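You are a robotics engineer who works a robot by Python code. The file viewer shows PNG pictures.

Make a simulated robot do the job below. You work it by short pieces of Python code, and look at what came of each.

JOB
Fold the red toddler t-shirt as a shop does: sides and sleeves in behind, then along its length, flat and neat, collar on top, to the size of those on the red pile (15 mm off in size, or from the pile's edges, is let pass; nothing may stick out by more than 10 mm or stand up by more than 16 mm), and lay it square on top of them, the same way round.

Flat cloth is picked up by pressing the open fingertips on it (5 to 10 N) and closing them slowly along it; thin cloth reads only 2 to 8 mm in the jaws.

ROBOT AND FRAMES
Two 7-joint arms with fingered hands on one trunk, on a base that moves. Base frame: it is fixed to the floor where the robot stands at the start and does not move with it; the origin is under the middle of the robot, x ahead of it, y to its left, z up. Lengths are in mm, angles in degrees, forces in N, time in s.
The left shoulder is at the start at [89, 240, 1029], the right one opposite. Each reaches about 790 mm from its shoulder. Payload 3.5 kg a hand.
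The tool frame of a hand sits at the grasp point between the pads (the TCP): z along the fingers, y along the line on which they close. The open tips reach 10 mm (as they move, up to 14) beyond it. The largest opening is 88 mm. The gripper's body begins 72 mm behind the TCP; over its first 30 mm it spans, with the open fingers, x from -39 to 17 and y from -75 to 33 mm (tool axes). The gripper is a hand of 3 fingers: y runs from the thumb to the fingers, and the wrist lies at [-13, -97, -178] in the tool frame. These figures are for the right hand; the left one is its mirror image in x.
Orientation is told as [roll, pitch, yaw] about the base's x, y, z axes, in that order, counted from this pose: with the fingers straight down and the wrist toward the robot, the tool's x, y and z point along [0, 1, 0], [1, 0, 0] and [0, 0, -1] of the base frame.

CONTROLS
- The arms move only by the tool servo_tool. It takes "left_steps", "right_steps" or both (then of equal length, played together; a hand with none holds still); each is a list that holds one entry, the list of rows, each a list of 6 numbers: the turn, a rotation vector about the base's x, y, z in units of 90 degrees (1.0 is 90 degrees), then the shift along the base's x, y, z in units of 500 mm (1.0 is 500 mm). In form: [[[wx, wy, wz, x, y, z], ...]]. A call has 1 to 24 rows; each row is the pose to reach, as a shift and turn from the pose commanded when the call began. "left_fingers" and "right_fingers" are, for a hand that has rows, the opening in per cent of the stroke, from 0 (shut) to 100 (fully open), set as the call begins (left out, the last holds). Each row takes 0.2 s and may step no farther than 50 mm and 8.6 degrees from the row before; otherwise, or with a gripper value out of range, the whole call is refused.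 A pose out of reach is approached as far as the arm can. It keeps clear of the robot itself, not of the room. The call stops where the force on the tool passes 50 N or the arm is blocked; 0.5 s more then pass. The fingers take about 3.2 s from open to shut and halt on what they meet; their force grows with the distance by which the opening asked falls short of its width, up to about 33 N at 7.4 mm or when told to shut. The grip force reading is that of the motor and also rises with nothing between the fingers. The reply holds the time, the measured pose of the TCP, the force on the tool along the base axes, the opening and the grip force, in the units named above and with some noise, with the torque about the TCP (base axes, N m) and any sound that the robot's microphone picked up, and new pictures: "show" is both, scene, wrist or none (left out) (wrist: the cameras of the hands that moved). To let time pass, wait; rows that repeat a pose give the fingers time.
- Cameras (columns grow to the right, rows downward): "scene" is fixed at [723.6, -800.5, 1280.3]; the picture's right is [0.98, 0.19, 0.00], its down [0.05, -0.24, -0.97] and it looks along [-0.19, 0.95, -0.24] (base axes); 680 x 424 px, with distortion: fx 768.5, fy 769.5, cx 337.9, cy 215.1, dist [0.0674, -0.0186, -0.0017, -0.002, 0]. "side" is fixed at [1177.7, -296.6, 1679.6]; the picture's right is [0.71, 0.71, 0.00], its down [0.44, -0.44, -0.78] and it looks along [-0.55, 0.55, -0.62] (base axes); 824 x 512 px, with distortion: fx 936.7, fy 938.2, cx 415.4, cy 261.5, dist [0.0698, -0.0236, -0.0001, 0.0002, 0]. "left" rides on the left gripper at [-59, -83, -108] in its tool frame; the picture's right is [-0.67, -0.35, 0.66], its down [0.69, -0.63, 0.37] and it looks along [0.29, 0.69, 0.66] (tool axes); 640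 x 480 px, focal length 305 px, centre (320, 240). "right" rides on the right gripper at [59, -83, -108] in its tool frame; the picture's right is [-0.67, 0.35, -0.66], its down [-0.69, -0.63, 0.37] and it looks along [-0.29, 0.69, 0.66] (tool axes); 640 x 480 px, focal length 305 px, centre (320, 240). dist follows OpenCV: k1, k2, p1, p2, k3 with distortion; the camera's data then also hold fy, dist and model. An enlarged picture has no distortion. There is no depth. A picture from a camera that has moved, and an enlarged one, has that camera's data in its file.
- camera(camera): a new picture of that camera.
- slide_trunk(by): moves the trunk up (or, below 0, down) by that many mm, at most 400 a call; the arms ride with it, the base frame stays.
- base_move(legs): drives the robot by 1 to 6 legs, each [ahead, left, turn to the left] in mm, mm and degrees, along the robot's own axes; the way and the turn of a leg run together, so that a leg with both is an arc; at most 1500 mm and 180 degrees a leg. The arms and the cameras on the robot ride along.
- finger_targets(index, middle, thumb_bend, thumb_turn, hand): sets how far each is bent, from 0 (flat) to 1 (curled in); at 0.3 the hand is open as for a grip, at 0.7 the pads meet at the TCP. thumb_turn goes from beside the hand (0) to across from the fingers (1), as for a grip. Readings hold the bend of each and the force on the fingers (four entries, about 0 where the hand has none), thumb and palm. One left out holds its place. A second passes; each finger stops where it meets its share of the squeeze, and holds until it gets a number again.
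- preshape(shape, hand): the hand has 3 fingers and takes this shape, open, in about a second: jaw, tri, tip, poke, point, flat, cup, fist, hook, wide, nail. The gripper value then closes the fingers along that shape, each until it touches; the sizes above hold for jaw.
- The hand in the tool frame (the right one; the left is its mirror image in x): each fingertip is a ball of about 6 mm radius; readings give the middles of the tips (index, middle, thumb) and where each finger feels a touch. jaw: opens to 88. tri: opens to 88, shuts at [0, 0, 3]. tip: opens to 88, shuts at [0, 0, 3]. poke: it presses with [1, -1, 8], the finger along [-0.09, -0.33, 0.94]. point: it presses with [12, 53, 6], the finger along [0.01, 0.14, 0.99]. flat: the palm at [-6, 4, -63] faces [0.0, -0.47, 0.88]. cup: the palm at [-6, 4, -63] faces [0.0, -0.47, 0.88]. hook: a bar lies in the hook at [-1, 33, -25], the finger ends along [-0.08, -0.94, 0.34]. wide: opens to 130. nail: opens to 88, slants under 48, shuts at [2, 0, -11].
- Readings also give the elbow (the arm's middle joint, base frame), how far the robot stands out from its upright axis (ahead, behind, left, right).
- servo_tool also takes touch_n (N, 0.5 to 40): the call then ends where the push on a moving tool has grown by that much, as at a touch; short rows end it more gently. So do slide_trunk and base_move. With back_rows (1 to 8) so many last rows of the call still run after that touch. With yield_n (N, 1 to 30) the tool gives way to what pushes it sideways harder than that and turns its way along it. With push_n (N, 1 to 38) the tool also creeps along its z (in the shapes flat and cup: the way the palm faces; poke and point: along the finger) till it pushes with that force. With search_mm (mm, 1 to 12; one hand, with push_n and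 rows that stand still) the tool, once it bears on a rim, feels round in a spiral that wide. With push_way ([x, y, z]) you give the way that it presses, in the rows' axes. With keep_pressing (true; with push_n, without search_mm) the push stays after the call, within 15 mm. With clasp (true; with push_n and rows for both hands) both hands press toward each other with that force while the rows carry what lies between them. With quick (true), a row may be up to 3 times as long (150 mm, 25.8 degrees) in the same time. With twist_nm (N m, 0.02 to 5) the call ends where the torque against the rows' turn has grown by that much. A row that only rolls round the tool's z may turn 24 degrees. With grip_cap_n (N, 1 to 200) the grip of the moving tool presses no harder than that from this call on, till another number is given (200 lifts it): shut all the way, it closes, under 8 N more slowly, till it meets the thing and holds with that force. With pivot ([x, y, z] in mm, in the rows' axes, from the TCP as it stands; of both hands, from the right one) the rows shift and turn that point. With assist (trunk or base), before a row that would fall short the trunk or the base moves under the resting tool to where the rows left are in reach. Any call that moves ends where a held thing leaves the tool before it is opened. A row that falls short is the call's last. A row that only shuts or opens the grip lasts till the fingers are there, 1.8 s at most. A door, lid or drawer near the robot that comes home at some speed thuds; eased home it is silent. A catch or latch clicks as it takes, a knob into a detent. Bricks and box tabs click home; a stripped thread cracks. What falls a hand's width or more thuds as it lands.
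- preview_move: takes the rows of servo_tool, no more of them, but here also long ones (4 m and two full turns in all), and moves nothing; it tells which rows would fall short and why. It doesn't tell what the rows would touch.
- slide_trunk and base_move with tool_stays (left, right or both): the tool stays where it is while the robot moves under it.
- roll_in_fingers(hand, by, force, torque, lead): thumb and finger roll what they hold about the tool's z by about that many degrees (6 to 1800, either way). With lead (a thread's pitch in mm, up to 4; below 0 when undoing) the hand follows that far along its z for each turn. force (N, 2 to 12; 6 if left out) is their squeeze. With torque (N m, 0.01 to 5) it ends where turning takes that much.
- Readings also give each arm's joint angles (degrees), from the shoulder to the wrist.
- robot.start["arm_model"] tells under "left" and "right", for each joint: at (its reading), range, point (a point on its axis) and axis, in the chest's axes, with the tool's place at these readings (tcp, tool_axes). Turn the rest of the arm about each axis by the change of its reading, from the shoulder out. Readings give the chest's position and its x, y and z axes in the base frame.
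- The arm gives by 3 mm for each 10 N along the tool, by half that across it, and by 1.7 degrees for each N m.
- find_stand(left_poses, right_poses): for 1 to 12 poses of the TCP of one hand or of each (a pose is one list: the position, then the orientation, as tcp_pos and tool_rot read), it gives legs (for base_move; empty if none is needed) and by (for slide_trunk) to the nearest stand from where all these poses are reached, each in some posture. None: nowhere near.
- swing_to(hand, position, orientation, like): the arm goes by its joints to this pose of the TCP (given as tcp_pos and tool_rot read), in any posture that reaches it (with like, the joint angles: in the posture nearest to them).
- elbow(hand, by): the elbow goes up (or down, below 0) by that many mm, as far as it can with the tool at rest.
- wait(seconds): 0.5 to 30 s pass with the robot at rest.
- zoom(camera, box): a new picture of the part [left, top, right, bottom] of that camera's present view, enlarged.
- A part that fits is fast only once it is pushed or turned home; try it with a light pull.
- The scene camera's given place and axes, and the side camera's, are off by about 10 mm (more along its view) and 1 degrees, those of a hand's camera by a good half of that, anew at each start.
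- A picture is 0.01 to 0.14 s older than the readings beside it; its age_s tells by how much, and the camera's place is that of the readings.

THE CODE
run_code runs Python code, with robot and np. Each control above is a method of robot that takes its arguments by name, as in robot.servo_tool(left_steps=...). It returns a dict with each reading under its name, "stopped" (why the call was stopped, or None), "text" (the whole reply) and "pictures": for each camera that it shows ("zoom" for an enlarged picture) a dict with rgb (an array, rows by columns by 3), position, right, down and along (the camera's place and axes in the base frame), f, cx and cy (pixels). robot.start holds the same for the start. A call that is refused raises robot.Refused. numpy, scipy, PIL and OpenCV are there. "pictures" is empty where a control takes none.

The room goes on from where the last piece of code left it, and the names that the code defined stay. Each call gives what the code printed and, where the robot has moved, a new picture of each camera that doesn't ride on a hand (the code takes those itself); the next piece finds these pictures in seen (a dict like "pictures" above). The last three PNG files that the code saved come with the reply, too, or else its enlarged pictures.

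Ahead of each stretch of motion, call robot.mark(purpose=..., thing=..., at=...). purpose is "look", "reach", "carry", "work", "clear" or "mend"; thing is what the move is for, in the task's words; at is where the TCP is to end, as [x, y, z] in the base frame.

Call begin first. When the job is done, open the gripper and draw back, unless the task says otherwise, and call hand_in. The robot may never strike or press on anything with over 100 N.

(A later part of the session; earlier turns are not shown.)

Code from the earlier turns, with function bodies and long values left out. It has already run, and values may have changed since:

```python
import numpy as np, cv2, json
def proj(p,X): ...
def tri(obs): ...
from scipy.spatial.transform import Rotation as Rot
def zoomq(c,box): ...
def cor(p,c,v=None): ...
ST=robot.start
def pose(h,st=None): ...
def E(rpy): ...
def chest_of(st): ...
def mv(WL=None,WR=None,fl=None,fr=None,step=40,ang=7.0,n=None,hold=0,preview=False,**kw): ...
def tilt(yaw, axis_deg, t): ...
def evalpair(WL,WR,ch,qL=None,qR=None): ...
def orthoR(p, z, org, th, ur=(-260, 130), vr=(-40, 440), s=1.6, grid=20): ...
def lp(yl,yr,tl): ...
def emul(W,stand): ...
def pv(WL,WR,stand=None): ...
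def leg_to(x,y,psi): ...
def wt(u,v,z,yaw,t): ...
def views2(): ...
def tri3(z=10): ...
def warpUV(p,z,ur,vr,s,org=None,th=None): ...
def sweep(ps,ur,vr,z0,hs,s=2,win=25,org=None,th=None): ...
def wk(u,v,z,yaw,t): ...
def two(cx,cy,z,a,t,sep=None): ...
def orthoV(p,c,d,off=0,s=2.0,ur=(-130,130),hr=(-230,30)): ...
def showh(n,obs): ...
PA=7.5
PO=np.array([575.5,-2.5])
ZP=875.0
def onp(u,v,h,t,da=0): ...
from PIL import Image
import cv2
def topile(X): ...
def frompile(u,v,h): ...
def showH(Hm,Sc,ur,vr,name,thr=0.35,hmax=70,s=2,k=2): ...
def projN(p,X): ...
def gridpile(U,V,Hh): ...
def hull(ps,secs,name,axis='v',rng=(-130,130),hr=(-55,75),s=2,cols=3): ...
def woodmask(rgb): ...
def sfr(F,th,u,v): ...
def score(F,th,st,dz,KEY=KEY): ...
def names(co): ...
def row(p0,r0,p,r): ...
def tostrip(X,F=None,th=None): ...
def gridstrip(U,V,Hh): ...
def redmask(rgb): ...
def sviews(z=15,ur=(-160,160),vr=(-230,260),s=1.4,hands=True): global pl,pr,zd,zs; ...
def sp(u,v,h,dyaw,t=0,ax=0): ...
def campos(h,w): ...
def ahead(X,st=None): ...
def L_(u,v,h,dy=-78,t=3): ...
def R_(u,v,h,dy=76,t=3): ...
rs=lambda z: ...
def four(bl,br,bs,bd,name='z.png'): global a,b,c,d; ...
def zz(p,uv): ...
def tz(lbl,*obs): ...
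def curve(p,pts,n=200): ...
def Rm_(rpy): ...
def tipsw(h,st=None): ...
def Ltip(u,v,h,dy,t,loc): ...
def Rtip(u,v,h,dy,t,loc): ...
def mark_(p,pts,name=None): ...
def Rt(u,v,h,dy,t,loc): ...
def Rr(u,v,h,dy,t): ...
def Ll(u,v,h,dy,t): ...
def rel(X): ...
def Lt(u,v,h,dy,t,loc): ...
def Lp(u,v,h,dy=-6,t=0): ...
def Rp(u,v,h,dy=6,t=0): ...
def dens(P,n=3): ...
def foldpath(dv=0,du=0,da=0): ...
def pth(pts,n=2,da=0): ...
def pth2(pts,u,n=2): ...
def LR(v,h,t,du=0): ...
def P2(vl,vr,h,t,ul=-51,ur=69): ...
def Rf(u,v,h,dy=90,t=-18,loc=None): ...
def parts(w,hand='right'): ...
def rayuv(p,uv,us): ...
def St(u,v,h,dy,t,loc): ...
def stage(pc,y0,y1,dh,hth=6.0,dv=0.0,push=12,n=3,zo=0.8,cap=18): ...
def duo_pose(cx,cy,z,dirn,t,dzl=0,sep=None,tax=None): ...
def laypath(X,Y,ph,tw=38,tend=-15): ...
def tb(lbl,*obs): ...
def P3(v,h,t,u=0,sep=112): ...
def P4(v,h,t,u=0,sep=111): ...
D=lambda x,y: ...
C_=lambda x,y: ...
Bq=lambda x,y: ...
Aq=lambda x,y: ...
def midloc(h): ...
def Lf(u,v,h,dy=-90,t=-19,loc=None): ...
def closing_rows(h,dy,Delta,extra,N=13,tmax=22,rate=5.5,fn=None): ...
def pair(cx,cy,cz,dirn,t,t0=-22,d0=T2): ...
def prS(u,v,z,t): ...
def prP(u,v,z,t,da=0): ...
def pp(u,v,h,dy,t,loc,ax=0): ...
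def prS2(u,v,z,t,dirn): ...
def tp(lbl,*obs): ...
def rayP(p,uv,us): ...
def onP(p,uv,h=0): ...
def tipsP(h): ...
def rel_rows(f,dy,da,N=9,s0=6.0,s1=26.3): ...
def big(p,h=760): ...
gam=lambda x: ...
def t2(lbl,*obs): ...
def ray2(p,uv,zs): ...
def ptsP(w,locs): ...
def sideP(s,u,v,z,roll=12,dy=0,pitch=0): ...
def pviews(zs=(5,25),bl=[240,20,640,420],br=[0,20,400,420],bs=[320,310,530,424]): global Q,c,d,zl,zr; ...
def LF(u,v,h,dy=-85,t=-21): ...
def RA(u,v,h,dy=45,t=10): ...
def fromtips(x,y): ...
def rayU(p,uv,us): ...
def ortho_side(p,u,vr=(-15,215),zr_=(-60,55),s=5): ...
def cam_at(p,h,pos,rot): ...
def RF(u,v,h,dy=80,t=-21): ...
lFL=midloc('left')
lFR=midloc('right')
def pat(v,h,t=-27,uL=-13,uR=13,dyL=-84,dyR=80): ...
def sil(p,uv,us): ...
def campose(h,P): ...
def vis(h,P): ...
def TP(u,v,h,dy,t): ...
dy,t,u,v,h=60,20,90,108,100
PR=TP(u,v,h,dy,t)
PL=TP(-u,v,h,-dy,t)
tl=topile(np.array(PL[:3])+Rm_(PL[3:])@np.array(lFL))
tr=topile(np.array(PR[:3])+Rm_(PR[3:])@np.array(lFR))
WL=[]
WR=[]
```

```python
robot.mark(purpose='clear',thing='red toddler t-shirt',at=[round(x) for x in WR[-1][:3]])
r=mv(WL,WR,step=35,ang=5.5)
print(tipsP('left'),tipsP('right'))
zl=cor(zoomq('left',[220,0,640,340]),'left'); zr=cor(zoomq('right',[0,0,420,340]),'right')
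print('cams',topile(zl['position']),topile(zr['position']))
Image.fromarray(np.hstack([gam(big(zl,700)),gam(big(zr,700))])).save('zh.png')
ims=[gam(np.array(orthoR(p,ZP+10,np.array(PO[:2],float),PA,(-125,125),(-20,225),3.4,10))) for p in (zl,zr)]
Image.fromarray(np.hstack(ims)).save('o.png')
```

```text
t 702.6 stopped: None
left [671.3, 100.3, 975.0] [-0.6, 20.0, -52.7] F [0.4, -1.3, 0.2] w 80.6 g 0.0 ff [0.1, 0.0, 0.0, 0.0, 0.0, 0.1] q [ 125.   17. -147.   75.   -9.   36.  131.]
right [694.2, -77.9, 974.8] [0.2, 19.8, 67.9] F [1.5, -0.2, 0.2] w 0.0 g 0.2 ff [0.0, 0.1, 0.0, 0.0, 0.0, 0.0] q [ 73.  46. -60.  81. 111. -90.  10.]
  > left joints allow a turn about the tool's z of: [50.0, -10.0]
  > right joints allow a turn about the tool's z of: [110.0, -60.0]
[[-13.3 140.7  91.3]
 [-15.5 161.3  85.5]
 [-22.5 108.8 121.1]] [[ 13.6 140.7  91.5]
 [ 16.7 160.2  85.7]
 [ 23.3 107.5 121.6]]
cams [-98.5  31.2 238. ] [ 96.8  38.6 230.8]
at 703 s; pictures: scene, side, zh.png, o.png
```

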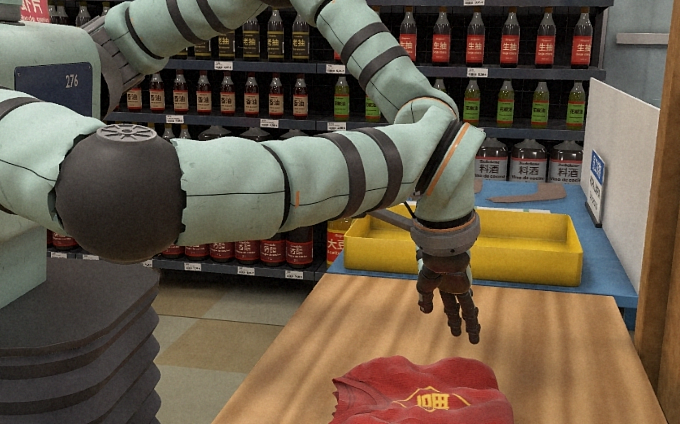

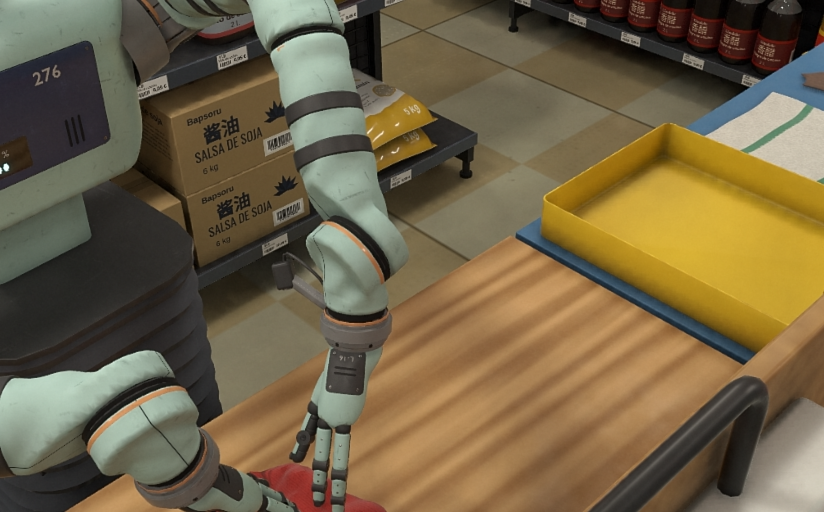

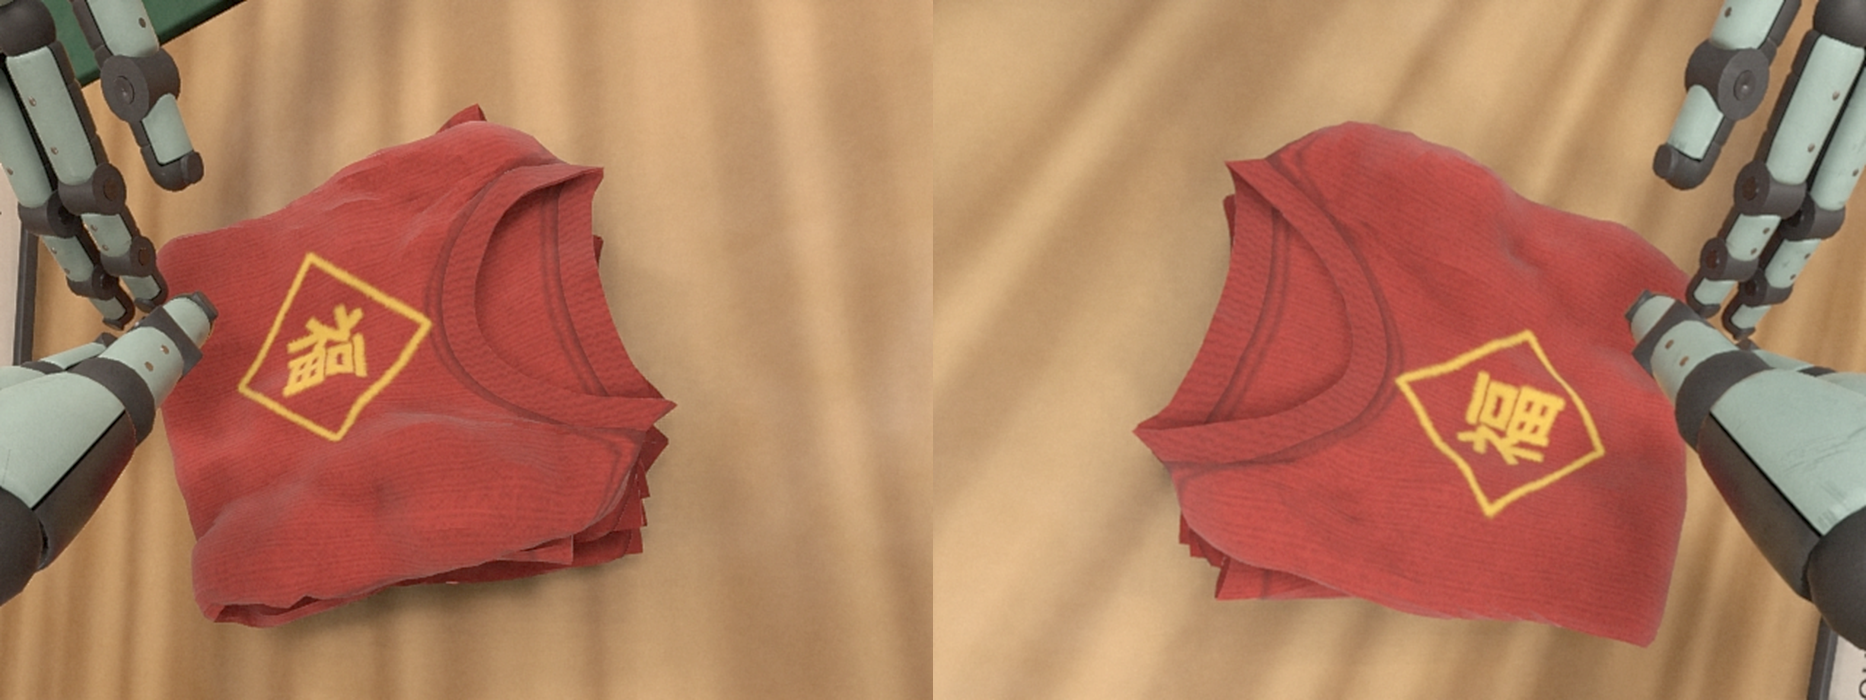

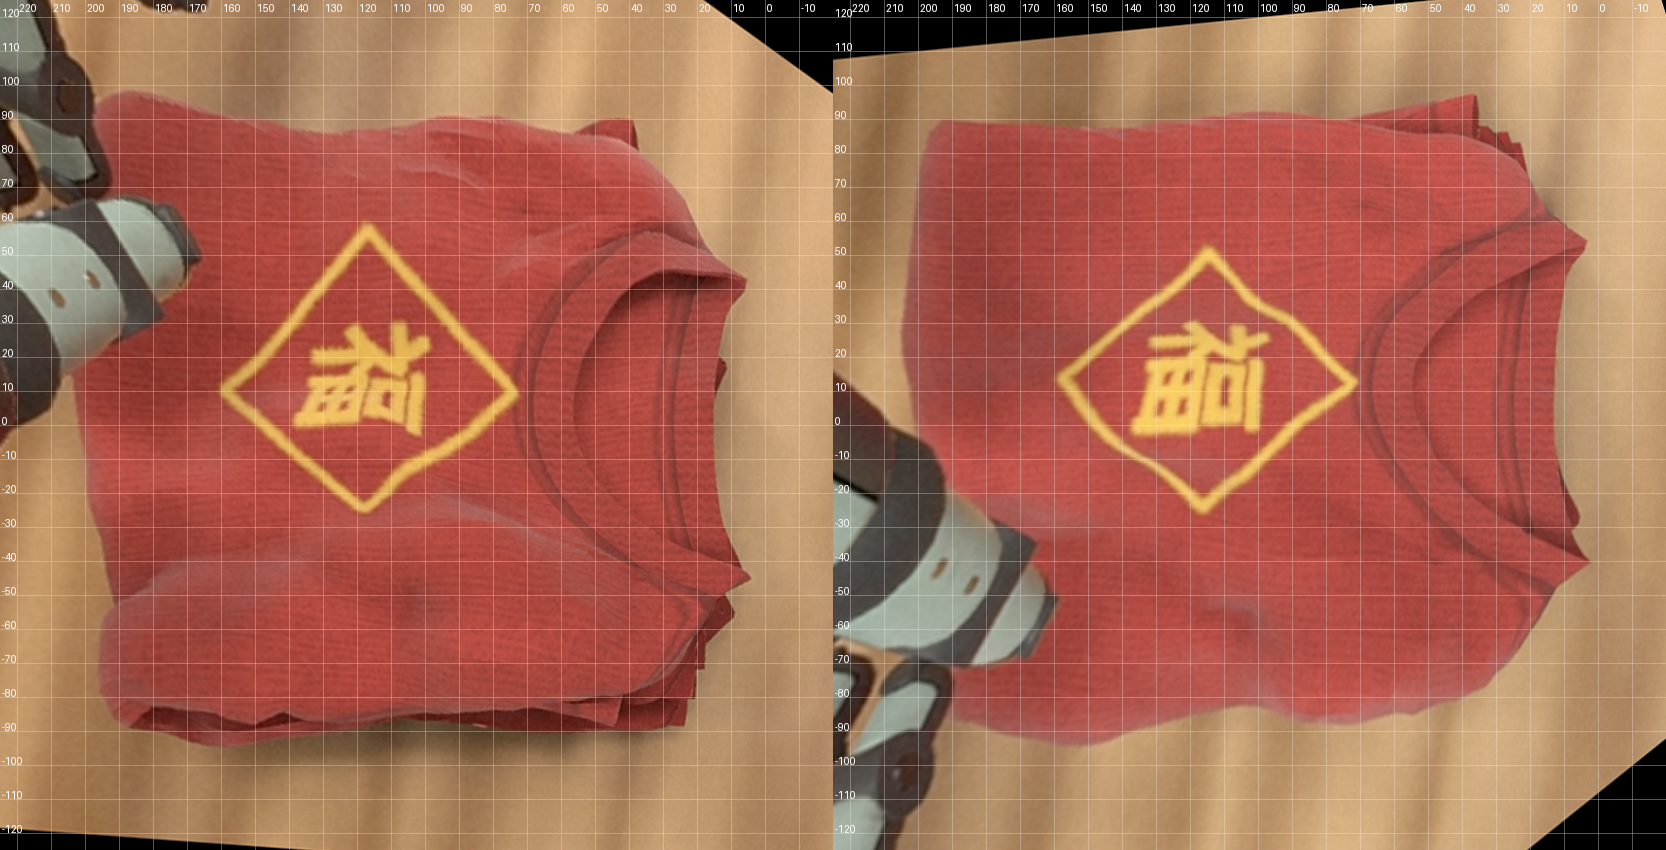

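```python
from scipy import ndimage as ndi
def tiles(cam,boxes): return [cor(zoomq(cam,b),cam) for b in boxes]
def planeimg(ps,U,V,z):
    a_=np.radians(PA); X=np.stack([PO[0]+U*np.sin(a_)+V*np.cos(a_),PO[1]-U*np.cos(a_)+V*np.sin(a_),ZP+z+0*U],-1)
    out=np.zeros(U.shape+(3,),np.float32); wsum=np.zeros(U.shape,np.float32)
    for p in ps:
        uv=proj(p,X).astype(np.float32); h_,w_=p['rgb'].shape[:2]
        w=np.clip(np.minimum(np.minimum(uv[...,0],w_-1-uv[...,0]),np.minimum(uv[...,1],h_-1-uv[...,1])),0,40)
        out+=cv2.remap(p['rgb'].astype(np.float32),uv[...,0],uv[...,1],cv2.INTER_LINEAR)*w[...,None]; wsum+=w
    return out/np.maximum(wsum,1e-3)[...,None]
def boxes_for(cam,P0=None):
    p=cor(robot.camera(camera=cam)['pictures'][cam],cam)
    pts=np.array([frompile(u,v,z) for u in (-100,100) for v in (-5,210) for z in (-10,30)]); uv=proj(p,pts)
    x0,y0=np.maximum(uv.min(0),0); x1,y1=np.minimum(uv.max(0),[640,480]); B=[]
    for x in np.arange(x0,x1-20,110):
        for y in np.arange(y0,y1-15,82):
            xx=min(x,640-128); yy=min(y,480-96); B.append([int(xx),int(yy),int(xx)+128,int(yy)+96])
    return B
BL=boxes_for('left');BR=boxes_for('right');print(len(BL),len(BR))
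TL=tiles('left',BL);TR=tiles('right',BR)
sc=4
V,U=np.meshgrid(np.arange(215,-10,-1/sc),np.arange(105,-105,-1/sc))
IL=planeimg(TL,U,V,10);IR=planeimg(TR,U,V,10)
Image.fromarray(np.hstack([gam(IL.astype(np.uint8)),gam(IR.astype(np.uint8))])).save('o.png')
def hp(I):
    g=np.log(I[...,0]+I[...,1]+I[...,2]+10); return ndi.gaussian_filter(g,0.8)-ndi.gaussian_filter(g,6)
Image.fromarray(np.clip(128+np.hstack([hp(IL),hp(IR)])*2500,0,255).astype(np.uint8)).save('a.png')
```

```text
12 16
at 703 s; pictures: o.png, a.png
```

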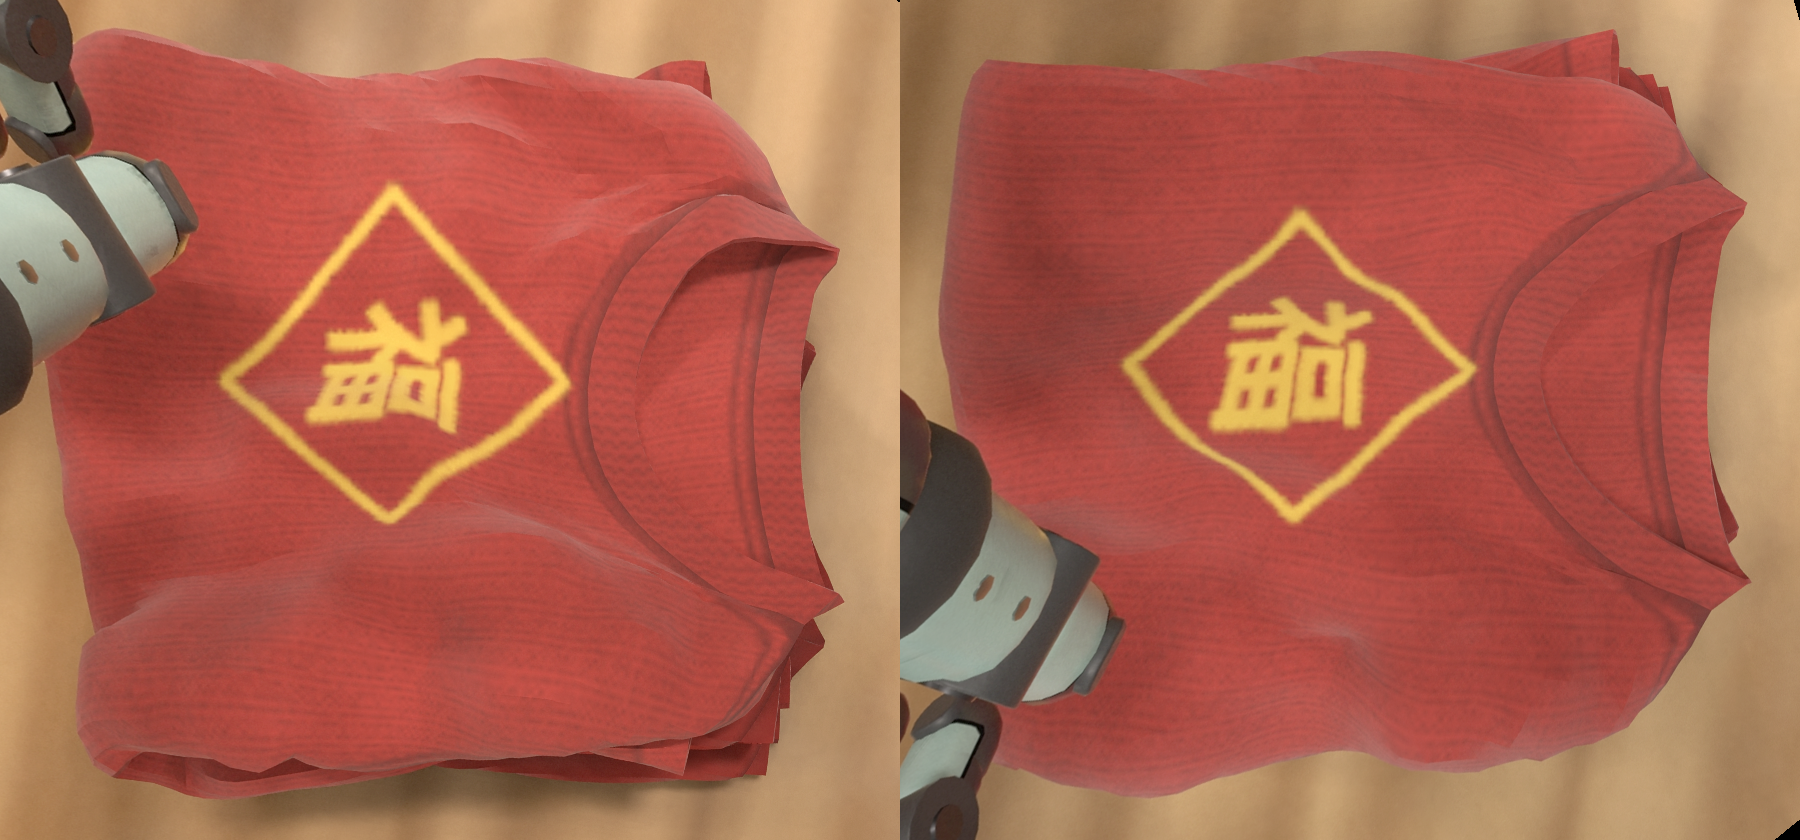

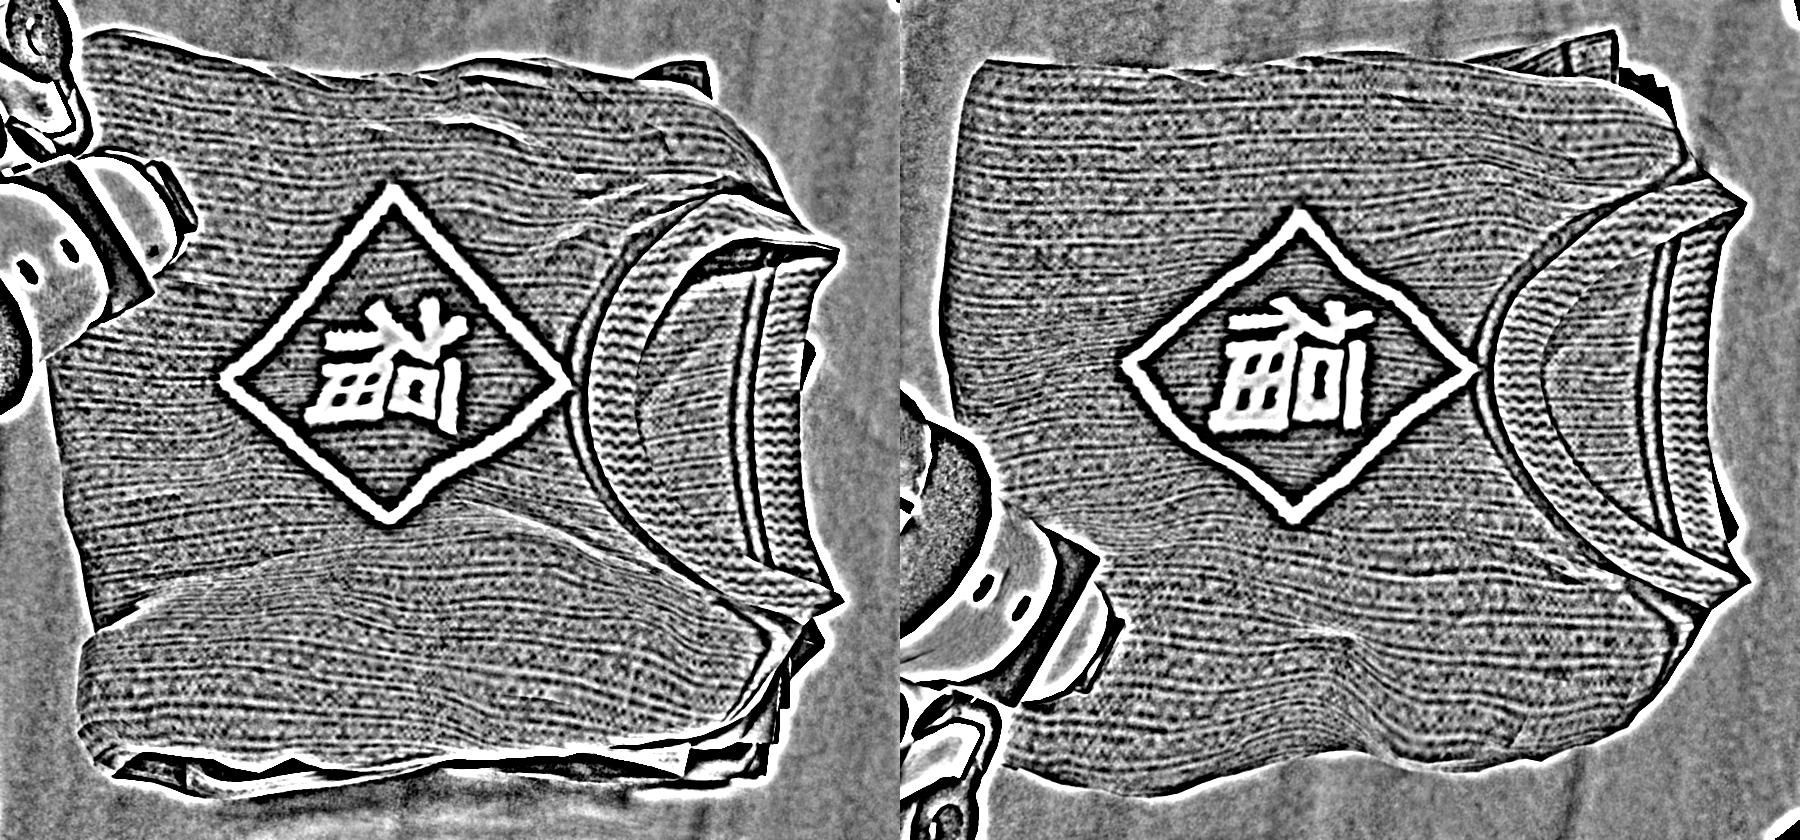

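```python
sc=3
V,U=np.meshgrid(np.arange(212,-4,-1/sc),np.arange(100,-100,-1/sc))
def grayps(ps):
    out=[]
    for p in ps:
        q=dict(p); g=np.log(p['rgb'].astype(np.float32).sum(2)+10); q['g']=ndi.gaussian_filter(g,0.9).astype(np.float32); out.append(q)
    return out
GL=grayps(TL);GR=grayps(TR)
# one big virtual picture per camera
def mosaic(ps,cam,mag=5):
    p=cor(robot.camera(camera=cam)['pictures'][cam],cam)
    q=dict(p); q['f']=p['f']*mag; q['cx']=p['cx']*mag; q['cy']=p['cy']*mag
    for k in ('fy','dist'): q.pop(k,None)
    yy,xx=np.mgrid[0:480*mag,0:640*mag].astype(np.float32)
    X=np.array(p['position'])+300*(np.array(p['along'])+((xx-q['cx'])/q['f'])[...,None]*np.array(p['right'])+((yy-q['cy'])/q['f'])[...,None]*np.array(p['down']))
    out=np.zeros(xx.shape,np.float32);ws=np.zeros(xx.shape,np.float32)
    for t_ in ps:
        uv=proj(t_,X).astype(np.float32); h_,w_=t_['g'].shape
        w=np.clip(np.minimum(np.minimum(uv[...,0],w_-1-uv[...,0]),np.minimum(uv[...,1],h_-1-uv[...,1])),0,40)
        out+=cv2.remap(t_['g'],uv[...,0],uv[...,1],cv2.INTER_LINEAR)*w; ws+=w
    q['g']=out/np.maximum(ws,1e-3); return q
import time;t0=time.time()
ML=mosaic(GL,'left');MR=mosaic(GR,'right');print(time.time()-t0)
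def warp(M,Z,dv=0):
    a_=np.radians(PA); V2=V+dv; X=np.stack([PO[0]+U*np.sin(a_)+V2*np.cos(a_),PO[1]-U*np.cos(a_)+V2*np.sin(a_),ZP+Z+0*U],-1)
    d_=X-np.array(M['position']); z=d_@np.array(M['along'])
    x=(M['cx']+M['f']*(d_@np.array(M['right']))/z).astype(np.float32); y=(M['cy']+M['f']*(d_@np.array(M['down']))/z).astype(np.float32)
    g=cv2.remap(M['g'],x,y,cv2.INTER_LINEAR); g=g-cv2.GaussianBlur(g,(0,0),4); return np.clip(g,-0.04,0.04)
def ncc(A,B,s):
    G=lambda x:cv2.GaussianBlur(x,(0,0),s); return G(A*B)/np.sqrt(G(A*A)*G(B*B)+1e-12)
zs=np.arange(-14,40,0.5)
for dv in (1.5,2,2.5,3,3.5):
    best=np.max([ncc(warp(ML,z,dv/2),warp(MR,z,-dv/2),8) for z in np.arange(0,30,0.5)],0)
    print(dv,[round(float(best[i*150:(i+1)*150,j*160:(j+1)*160].mean()),2) for i in range(4) for j in range(4)],time.time()-t0)
```

```text
8.551246643066406
1.5 [0.3, 0.45, 0.33, 0.21, 0.25, 0.6, 0.57, 0.42, 0.25, 0.41, 0.45, 0.48, 0.3, 0.33, 0.34, 0.23] 10.666422367095947
2 [0.29, 0.4, 0.34, 0.23, 0.23, 0.54, 0.55, 0.45, 0.25, 0.39, 0.42, 0.55, 0.3, 0.33, 0.32, 0.23] 12.723445653915405
2.5 [0.28, 0.36, 0.32, 0.25, 0.22, 0.5, 0.47, 0.38, 0.25, 0.39, 0.37, 0.47, 0.3, 0.33, 0.32, 0.21] 14.660825490951538
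3 [0.27, 0.35, 0.3, 0.24, 0.22, 0.47, 0.42, 0.28, 0.25, 0.38, 0.35, 0.38, 0.29, 0.33, 0.33, 0.21] 16.64049506187439
3.5 [0.28, 0.35, 0.3, 0.23, 0.22, 0.45, 0.4, 0.25, 0.25, 0.38, 0.35, 0.34, 0.29, 0.33, 0.33, 0.2] 18.746434211730957
at 703 s; pictures: none, as the robot has not moved
```

```python
def heightmap(dv=1.6):
    zs=np.arange(-14,40,0.6); vol=np.full((len(zs),)+U.shape,-1,np.float32)
    # slanted sweeps
    for su in (-0.7,-0.45,-0.22,0,0.22,0.45,0.7):
        lo=int(np.floor(-14-abs(su)*100)); hi=int(np.ceil(40+abs(su)*100))
        if su==0:
            for i,z in enumerate(zs): vol[i]=np.maximum(vol[i],ncc(warp(ML,z,dv/2),warp(MR,z,-dv/2),7))
        else:
            for i,z in enumerate(zs):
                pass
    return zs,vol
# cheaper: precomputed stacks, slanted by indexing
zs=np.arange(-24,50,0.5); dv=1.6
SL=np.stack([warp(ML,z,dv/2) for z in zs]);SR=np.stack([warp(MR,z,-dv/2) for z in zs])
ii,jj=np.indices(U.shape)
def pick(S,Z):
    f=np.clip((Z-zs[0])/0.5,0,len(zs)-1.001); k=f.astype(int); w=(f-k).astype(np.float32); return S[k,ii,jj]*(1-w)+S[k+1,ii,jj]*w
P_=SL*SR; A2=SL*SL; B2=SR*SR
def shear(S,su):
    out=np.zeros_like(S)
    for r_ in range(U.shape[0]): out[:,r_]=np.roll(S[:,r_],-int(round(su*U[r_,0]/0.5)),0)
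    return out
vol=np.full(P_.shape,-1,np.float32)
for su in (-0.7,-0.45,-0.22,0,0.22,0.45,0.7):
    G=lambda S:np.stack([cv2.GaussianBlur(x,(0,0),7) for x in shear(S,su)])
    n_=G(P_)/np.sqrt(G(A2)*G(B2)+1e-12); vol=np.maximum(vol,shear(n_,-su))
vs=vol[:,::6,::6]
# semi-global smoothing
cost=1-vs; agg=np.zeros_like(cost); K=np.arange(len(zs)); pen=np.minimum(0.004*(K[:,None]-K[None])**2+0.01*np.abs(K[:,None]-K[None]),1.2).astype(np.float32)
for ax in (1,2):
    for fl_ in (0,1):
        C=np.moveaxis(cost,ax,1); C=C[:,::-1] if fl_ else C; L=np.zeros_like(C); L[:,0]=C[:,0]
        for i in range(1,C.shape[1]):
            m=(L[None,:,i-1]+pen[:,:,None]).min(1); L[:,i]=C[:,i]+m-m.min(0)
        L=L[:,::-1] if fl_ else L; agg+=np.moveaxis(L,1,ax)
k=agg.argmin(0); Hm=zs[k]; cf=np.take_along_axis(vs,k[None],0)[0]
Us=U[::6,::6];Vs=V[::6,::6]
print('    v',' '.join('%3d'%v for v in Vs[0,::5]))
for i in range(0,Us.shape[0],5): print('%4d '%Us[i,0],' '.join(('%3d'%round(Hm[i,j]) if cf[i,j]>0.45 else '  .') for j in range(0,Us.shape[1],5)))
im=cv2.applyColorMap(np.clip((Hm+10)*255/45,0,255).astype(np.uint8),cv2.COLORMAP_TURBO)[...,::-1].copy(); im[cf<0.45]//=3
Image.fromarray(im).resize((864,800),Image.NEAREST).save('a.png')
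```

```text
v 212 201 191 181 171 161 151 141 131 121 111 101  91  81  71  61  51  41  31  21  11   1
 100   31  39  44   9   .   .   .  -4   . -10  -8   .   1   .  -2  -4   2   0   .   . -24   .
  90   33  37  47  19   .   8   .  10   .   .   4   .   8   .   .   .   .   .  -6   .   .   .
  80   32  39  48  15 -14   7  19   .   .  12  12  12  14  14   .  15   .   . -16 -10   .   .
  70    .   .  46  16   .  12  20  18   .   .  15   .   .   .  11   .   .   .   .  -4   .   .
  60   33   .  48 -24 -11  21  20  18  16  16  16  17   .   .   .   .   .  14   .   .  -7   .
  50   34   .   .   . -12 -18  20   .  16  17  17  18   .   .  10  10  12  13   .   . -16  -4
  40    .   .  34 -16   .   .   .   .  13  14  14  17   .  12   .  10  12  14   .   0  -3  -3
  30  -21  40  40 -16   4   .   .   8   8   8  10  11   9  10   .   8   9   0   0   2   2   .
  20  -21   .  40   .   .   .   5   4   4   4   5   6   6   8   8   5   .   0   2   6  -6   .
  10  -22   .   . -21   .   6   6   .   6   6   6   4   5   6   5   2  -2   .   3   7   6   .
   0   -4   .   .   .   .   .  12  12  12  12  12   7   4   3   2   0  -2   0   2   6  10   .
  -9  -20   . -10   .   .   .   .  10  10  10  12   9   5   2   0   0   0   0   1  -2 -10   .
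 -19  -22  37 -10 -18   2   .   .   .   6   8   8  11   .   .   2   0   2   .   0  -4 -11   .
 -29    . -18   . -18  -8   .   .   .   .   .   . -22 -10   .   .   .   3   4   3   0   . -10
 -39    .  36   .   .   .   . -20   .   .   .   . -11   2  23   .   .   .   6   4   5   6   4
 -49   42  28   .   .  24 -14 -22 -10   . -22   . -21   4  24  22  22   .   .   8   7   .   2
 -59   46  42   .  44   .   . -10 -10 -20 -19   . -10  -6  26  24  25   .   .   .  14  -4   .
 -69   46  43  34   .  18 -10  -9  -8 -10   .   . -11  -8   .  -5  15   .   .   .   .  -9   .
 -79   47  22  44   6   4 -10   4   .   .   .   .   .   . -20 -18   .   . -18 -16 -14 -16  40
 -89   33  36  43   9  10  -4   7  14   .   .  -2   4   6   .   .   4 -12 -14 -10 -17   .   .
at 703 s; pictures: a.png
```

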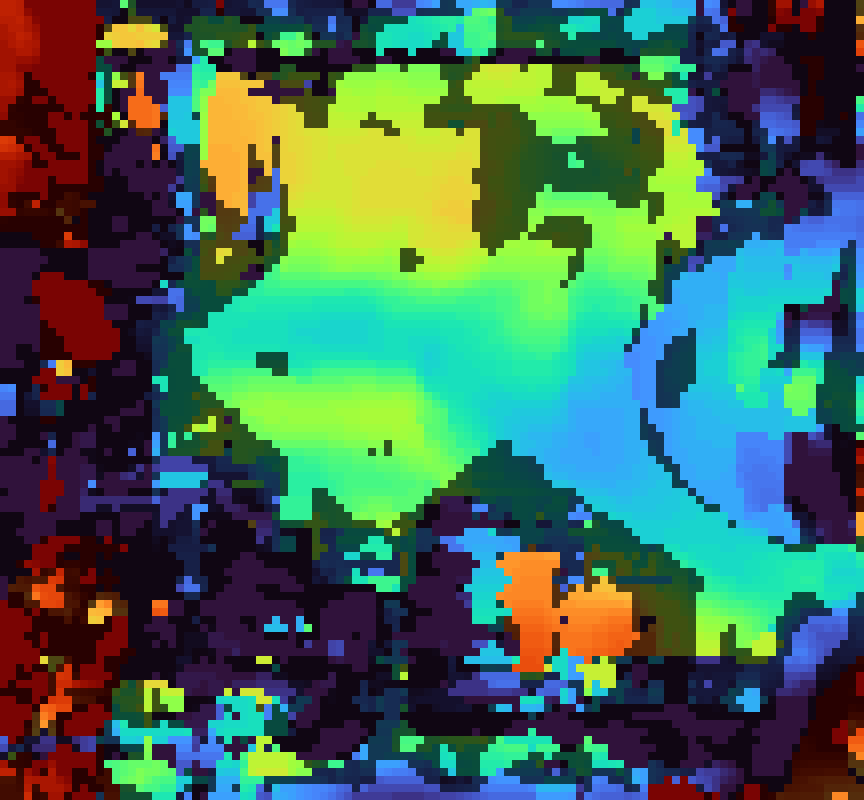

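```python
def rebuild(cam,box,tcp,rot):
    z=zoomq(cam,box); p0,o0=pose(cam); R_now=Rm_(list(o0)); R_old=Rm_(rot); Rr=R_old@R_now.T
    q=dict(z); q['position']=np.array(tcp)+Rr@(np.array(z['position'])-p0)
    for k in ('right','down','along'): q[k]=Rr@np.array(z[k])
    return cor(q,cam)
zlo=rebuild('left',[240,20,640,420],[698.6,95.4,885.2],[0.1,-26.1,-76.3]); zro=rebuild('right',[0,20,400,420],[717.2,-65.2,886.5],[0,-25.9,87.5])
print(topile(zlo['position']),topile(zro['position']))
s_=480/600; s2=480/700
def T4(lbl,a=None,b=None,c_=None,d_=None):
    obs=[(p,(uv[0]*s,uv[1]*s)) for p,uv,s in ((zlo,a,s_),(zro,b,s_),(zl,c_,s2),(zr,d_,s2)) if uv]
    out=[]
    for sub in ([o for o in obs if o[0] is zlo or o[0] is zro],[o for o in obs if o[0] is zl or o[0] is zr],obs):
        if len(sub)>1: X,e=tri(sub); out.append((np.round(topile(X),1).tolist(),max(e)))
    print(lbl,out)
T4('print near',(421,217),(343,237),(430,322),(1398-933,381))
T4('print far',(306,320),(485,367),(240,388),(1603-933,451))
T4('neck R',(531,105),(65,117),(603,168),(1133-933,431))
T4('neck L',(625,101),(233,79),(676,405),(1226-933,162))
T4('hem R corner',None,(95,272),(478,105),(1215-933,599))
T4('hem L corner',(586,265),None,(572,563),None)
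T4('pile L bottom corner',(746,305),None,(642,552),None)
T4('far R corner',None,(590,520),None,(1648-933,645))
T4('far L lower corner',(277,534),None,(255,627),None)
```

```text
[-204.5   57.2   71.9] [190.4  54.7  74.3]
print near [([11.0, 74.8, 4.8], 0.1), ([11.5, 73.1, 5.8], 0.6), ([11.5, 74.0, 4.9], 1.4)]
print far [([19.0, 157.3, 5.8], 1.0), ([12.0, 161.3, 5.9], 0.2), ([13.6, 159.3, 6.1], 4.6)]
neck R [([53.5, 2.9, -5.2], 0.9), ([51.5, 2.6, -4.1], 1.3), ([52.0, 2.6, -5.2], 1.7)]
neck L [([-43.9, 3.7, 4.1], 0.5), ([-43.8, 2.8, 4.3], 0.9), ([-43.9, 3.3, 4.1], 1.3)]
hem R corner [([97.5, 37.7, -0.4], 1.5), ([98.2, 37.2, -2.1], 2.0)]
hem L corner [([-87.6, 45.3, -5.5], 0.2)]
pile L bottom corner [([-85.9, 22.1, -48.0], 0.1)]
far R corner [([89.7, 189.7, 17.5], 1.0)]
far L lower corner [([-93.4, 181.2, -13.7], 0.3)]
at 703 s; pictures: 2090_zoom.png, 2091_zoom.png
```

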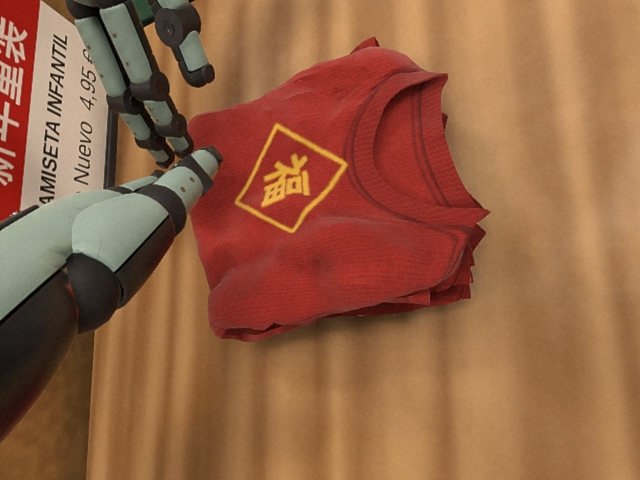

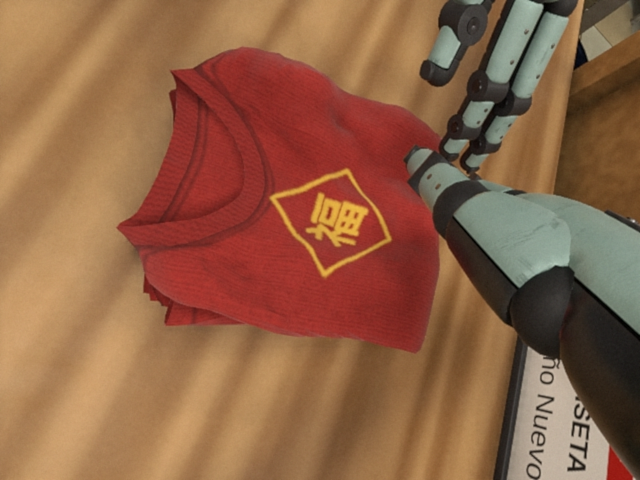

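```python
zs_=cor(zoomq('scene',[320,330,530,424]),'scene'); zd_=cor(zoomq('side',[200,430,420,512]),'side')
def redmask(p):
    I=cv2.GaussianBlur(p['rgb'].astype(np.float32),(0,0),1.0); r_,g_,b_=I[...,0],I[...,1],I[...,2]
    red=(r_>1.62*g_)&(g_<1.25*b_+8)
    wood=(r_>1.1*g_)&(r_<1.62*g_)&(g_>1.2*b_)
    return red,wood
views=[zs_,zd_]+TL+TR
Image.fromarray(np.hstack([gam(big(zs_,500)),gam(big(zd_,500))])).save('zc.png')
def carve(X):
    keep=np.ones(X.shape[:-1],bool)
    for p in views:
        red,wood=redmask(p); yel=(p['rgb'][...,1]>150)&(p['rgb'][...,0].astype(int)-p['rgb'][...,2]>105)
        free=ndi.binary_opening(wood&~yel,iterations=2); lab,n=ndi.label(free); sz=np.bincount(lab.ravel()); free=free&(sz[lab]>9000)
        uv=proj(p,X); x=np.round(uv[...,0]).astype(int); y=np.round(uv[...,1]).astype(int); ok=(x>=0)&(y>=0)&(x<free.shape[1])&(y<free.shape[0])
        keep[ok]&=~free[y[ok],x[ok]]
    return keep
a_=np.radians(PA); W3=lambda u,v,z:np.stack([PO[0]+u*np.sin(a_)+v*np.cos(a_),PO[1]-u*np.cos(a_)+v*np.sin(a_),ZP+z],-1)
us=[-70,-40,-10,20,50,80]
Uq,Zq,Vq=np.meshgrid(us,np.arange(45,-30,-0.5),np.arange(120,225,0.5),indexing='ij')
K=carve(W3(Uq,Vq,Zq))
for i,u in enumerate(us): print(u,[(z,float(Vq[i,int((45-z)*2)][K[i,int((45-z)*2)]].max()) if K[i,int((45-z)*2)].any() else None) for z in (30,25,20,15,10,5,0,-5,-10)])
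vs_=[40,60,80,100,120,140,160,180]
Vq,Zq,Uq=np.meshgrid(vs_,np.arange(45,-30,-0.5),np.arange(-110,110,0.5),indexing='ij')
K2=carve(W3(Uq,Vq,Zq))
Image.fromarray((np.vstack([np.hstack([np.pad(k,2) for k in K2[i:i+2]]) for i in range(0,8,2)])*255).astype(np.uint8)).save('a.png')
for i,v in enumerate(vs_): print(v,[(u,float(Zq[i,:,0][K2[i,:,(u+110)*2]].max())) for u in (-85,-75,-65,-55,-45) if K2[i,:,(u+110)*2].any()])
```

```text
-70 [(30, None), (25, 157.0), (20, 180.5), (15, 189.0), (10, 193.5), (5, 196.5), (0, 198.0), (-5, 200.0), (-10, 201.5)]
-40 [(30, 181.0), (25, 184.0), (20, 187.5), (15, 191.0), (10, 194.0), (5, 196.0), (0, 197.5), (-5, 202.0), (-10, 206.0)]
-10 [(30, 186.5), (25, 189.5), (20, 190.5), (15, 190.0), (10, 195.0), (5, 199.5), (0, 204.0), (-5, 207.5), (-10, 209.5)]
20 [(30, 186.5), (25, 224.5), (20, 224.5), (15, 224.5), (10, 198.5), (5, 203.5), (0, 204.5), (-5, 205.0), (-10, 206.0)]
50 [(30, 188.5), (25, 192.0), (20, 195.5), (15, 198.5), (10, 199.0), (5, 200.0), (0, 201.0), (-5, 213.5), (-10, 217.0)]
80 [(30, 183.0), (25, 186.5), (20, 191.0), (15, 195.0), (10, 199.0), (5, 202.5), (0, 206.0), (-5, 209.5), (-10, 213.0)]
40 [(-85, 3.0), (-75, 11.0), (-65, 15.5), (-55, 20.0), (-45, 24.5)]
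60 [(-85, 9.5), (-75, 19.5), (-65, 23.5), (-55, 28.0), (-45, 32.5)]
80 [(-85, 13.0), (-75, 22.0), (-65, 26.5), (-55, 31.0), (-45, 35.0)]
100 [(-85, 7.0), (-75, 11.5), (-65, 15.5), (-55, 20.0), (-45, 24.5)]
120 [(-85, 7.5), (-75, 12.5), (-65, 16.5), (-55, 21.5), (-45, 26.0)]
140 [(-85, 16.5), (-75, 21.5), (-65, 26.5), (-55, 30.5), (-45, 35.0)]
160 [(-85, 15.5), (-75, 22.0), (-65, 26.5), (-55, 30.5), (-45, 34.5)]
180 [(-85, 12.0), (-75, 18.0), (-65, 22.0), (-55, 25.5), (-45, 29.0)]
at 703 s; pictures: zc.png, a.png
```

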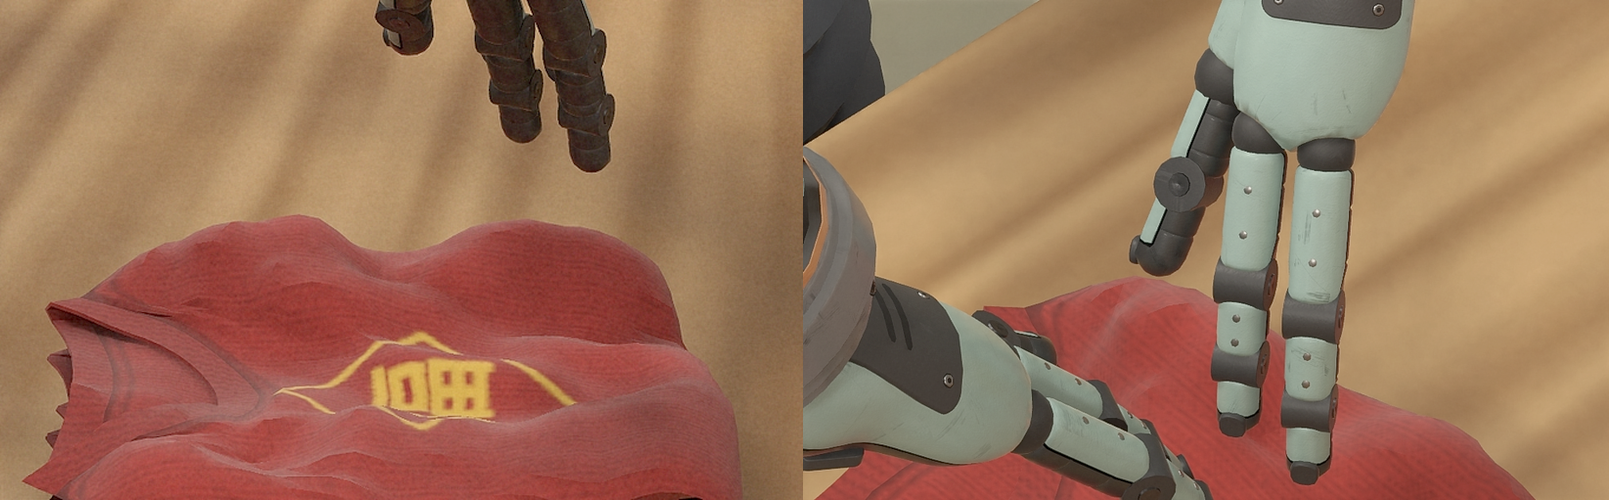

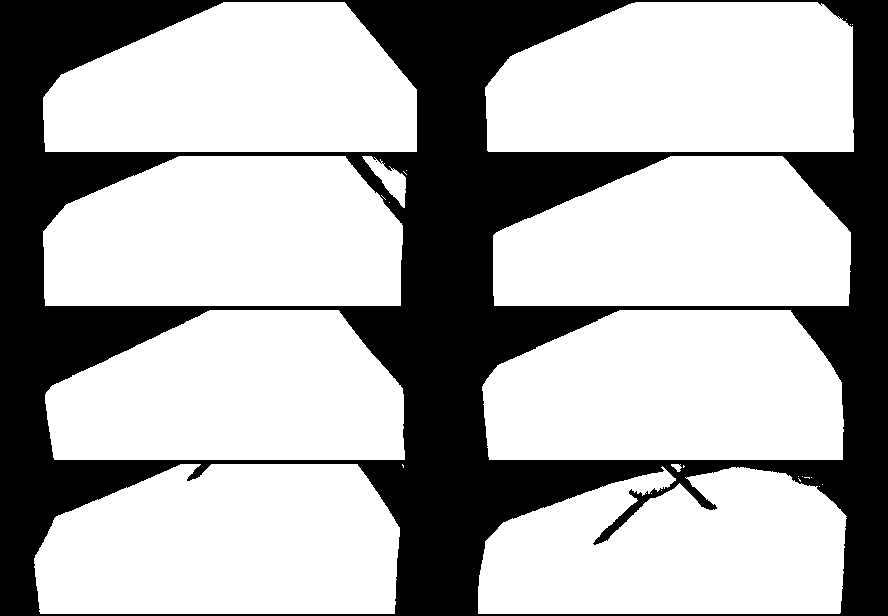

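```python
FT={h:np.array([Rm_(list(pose(h)[1])).T@(np.array(x)-pose(h)[0]) for x in ST[h+'_fingertips']]) for h in ('left','right')}
print(FT)
def tipsAt(h,P): return np.round([topile(np.array(P[:3])+Rm_(P[3:])@x) for x in FT[h]],1)
def rolled(u,v,h,dy,t,roll,loc):
    o=tilt(PA+dy,PA+dy,t); ax=np.array([np.cos(np.radians(PA+dy)),np.sin(np.radians(PA+dy)),0])
    Rr=Rot.from_rotvec(ax*np.radians(roll))*E(o); o=list(Rr.as_euler('xyz',degrees=True))
    return list(frompile(u,v,h+6)-Rm_(o)@np.array(loc,float))+o
for dy,t,ro in [(75,0,0),(75,0,-8),(75,0,8),(75,-10,0),(70,-10,0)]:
    P=rolled(100,52,-7,dy,t,ro,lFR); print('R',dy,t,ro,tipsAt('right',P).tolist(),np.round(topile(campose('right',P)['position'])))
for dy,t in [(-25,-26),(-30,-26),(-35,-26)]:
    P=LF(-55,165,-11,dy,t); print('L',dy,t,tipsAt('left',P).tolist(),np.round(topile(campose('left',P)['position'])),[np.round(topile(np.array(P[:3])+Rm_(P[3:])@np.array(x))).tolist() for x in ([6,4,-63],[13,-97,-178])])
```

```text
{'left': array([[-542.95643989,  -32.62024883, 1076.2615824 ],
       [-521.88096471,  -30.02193899, 1072.54094647],
       [-581.09353398,  -14.81615366, 1091.03947974]]), 'right': array([[ 690.79072918,  232.98443433,  976.05745314],
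       [ 711.14022636,  232.8294506 ,  972.99576329],
       [ 655.72934886,  218.93151573, 1002.03869808]])}
R 75 0 0 [[-221.1, -576.5, -995.1], [-226.3, -596.2, -992.0], [-198.5, -546.3, -1021.1]] [248. -48.  89.]
R 75 0 -8 [[-183.6, -436.4, -1081.5], [-188.8, -456.3, -1081.3], [-160.1, -403.0, -1102.3]] [244. -60.  80.]
R 75 0 8 [[-255.2, -703.6, -889.4], [-260.2, -722.7, -883.5], [-233.6, -677.2, -920.0]] [251. -35.  96.]
R 75 -10 0 [[-385.7, -532.4, -954.4], [-390.3, -552.2, -951.4], [-367.6, -500.9, -982.4]] [260. -51.  58.]
R 70 -10 0 [[-434.8, -487.8, -954.4], [-441.1, -507.2, -951.4], [-414.0, -458.1, -982.4]] [251. -65.  58.]
L -25 -26 [[595.1, 275.1, -1040.6], [576.3, 284.6, -1036.1], [639.2, 279.3, -1046.1]] [-82. -32.   2.] [[-100.0, 84.0, -1.0], [-166.0, -41.0, 58.0]]
L -30 -26 [[602.2, 218.0, -1040.6], [584.3, 229.2, -1036.1], [646.5, 218.4, -1046.1]] [-99. -29.   2.] [[-106.0, 88.0, -1.0], [-183.0, -30.0, 58.0]]
L -35 -26 [[604.3, 160.5, -1040.6], [587.5, 173.2, -1036.1], [648.5, 157.1, -1046.1]] [-116.  -24.    2.] [[-113.0, 93.0, -1.0], [-200.0, -18.0, 58.0]]
at 703 s; pictures: none, as the robot has not moved
```

```python
FT={h:np.array(ST[h+'_fingertips'],float) for h in ('left','right')};print(FT)
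for dy,t,ro in [(75,0,0),(75,0,-8),(75,0,8),(75,-10,0),(70,-10,0)]:
    P=rolled(100,52,-7,dy,t,ro,lFR); print('R',dy,t,ro,tipsAt('right',P).tolist())
for dy,t in [(-25,-26),(-30,-26),(-35,-26)]:
    P=LF(-55,165,-11,dy,t); print('L',dy,t,tipsAt('left',P).tolist())
WL=[LF(-22,153,78,-54,10),LF(-36,158,68,-42,-8),LF(-50,163,52,-31,-22),LF(-55,165,38,-28,-26)]
WR=[RF(40,132,82,63,15),RF(82,92,62,69,4),RF(112,60,24,74,-6),RF(116,53,-5,75,-10)]
pv(WL+[LF(-55,165,-11,-28,-26)],WR+[RF(82,53,-7,75,-10)])
print(evalpair(WL,WR,chest_of(ST),ST['left_joint angles'],ST['right_joint angles']))
for P in WR: print(tipsAt('right',P).tolist(),np.round(topile(campose('right',P)['position'])),np.round(topile(np.array(P[:3])+Rm_(P[3:])@np.array([-13,-97,-178.]))))
```

```text
{'left': array([[-10. ,  80.1, -19.8],
       [  9. ,  90. , -17.4],
       [-33.3,  47.5, -39.4]]), 'right': array([[  9.4,  80.8, -20.2],
       [ -9.1,  89.3, -17.2],
       [ 33.5,  47.2, -40. ]])}
R 75 0 0 [[102.2, 42.3, 1.2], [98.8, 62.4, -1.8], [128.4, 10.3, 21.0]]
R 75 0 -8 [[102.2, 42.1, -0.1], [98.8, 62.4, -0.5], [127.7, 7.7, 16.2]]
R 75 0 8 [[102.3, 42.7, 2.4], [98.7, 62.2, -3.2], [129.3, 13.6, 25.3]]
R 75 -10 0 [[102.5, 42.2, 0.3], [98.7, 62.4, -1.2], [131.6, 9.5, 14.0]]
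R 70 -10 0 [[101.6, 42.0, 0.3], [99.6, 62.5, -1.2], [127.7, 6.9, 14.0]]
L -25 -26 [[-48.2, 156.7, -6.0], [-61.2, 173.7, -3.9], [-43.1, 112.5, -2.7]]
L -30 -26 [[-48.9, 156.1, -6.0], [-60.4, 174.2, -3.9], [-47.7, 111.6, -2.7]]
L -35 -26 [[-49.7, 155.6, -6.0], [-59.6, 174.7, -3.9], [-52.4, 111.2, -2.7]]
['every row is in reach']
(0, 5, 104)
[[39.5, 122.4, 91.3], [41.3, 142.2, 86.2], [52.9, 88.5, 119.1]] [138.  17. 218.] [166.  83. 290.]
[[83.0, 82.2, 70.5], [81.9, 102.4, 66.9], [104.4, 48.2, 92.6]] [212. -20. 170.] [246.  44. 240.]
[[114.2, 50.2, 31.7], [110.9, 70.4, 29.6], [141.7, 17.3, 47.8]] [266. -45. 102.] [306.  18. 170.]
[[118.5, 43.2, 2.3], [114.7, 63.4, 0.8], [147.6, 10.5, 16.0]] [276. -50.  60.] [320.  12. 127.]
at 703 s; pictures: scene, side
```

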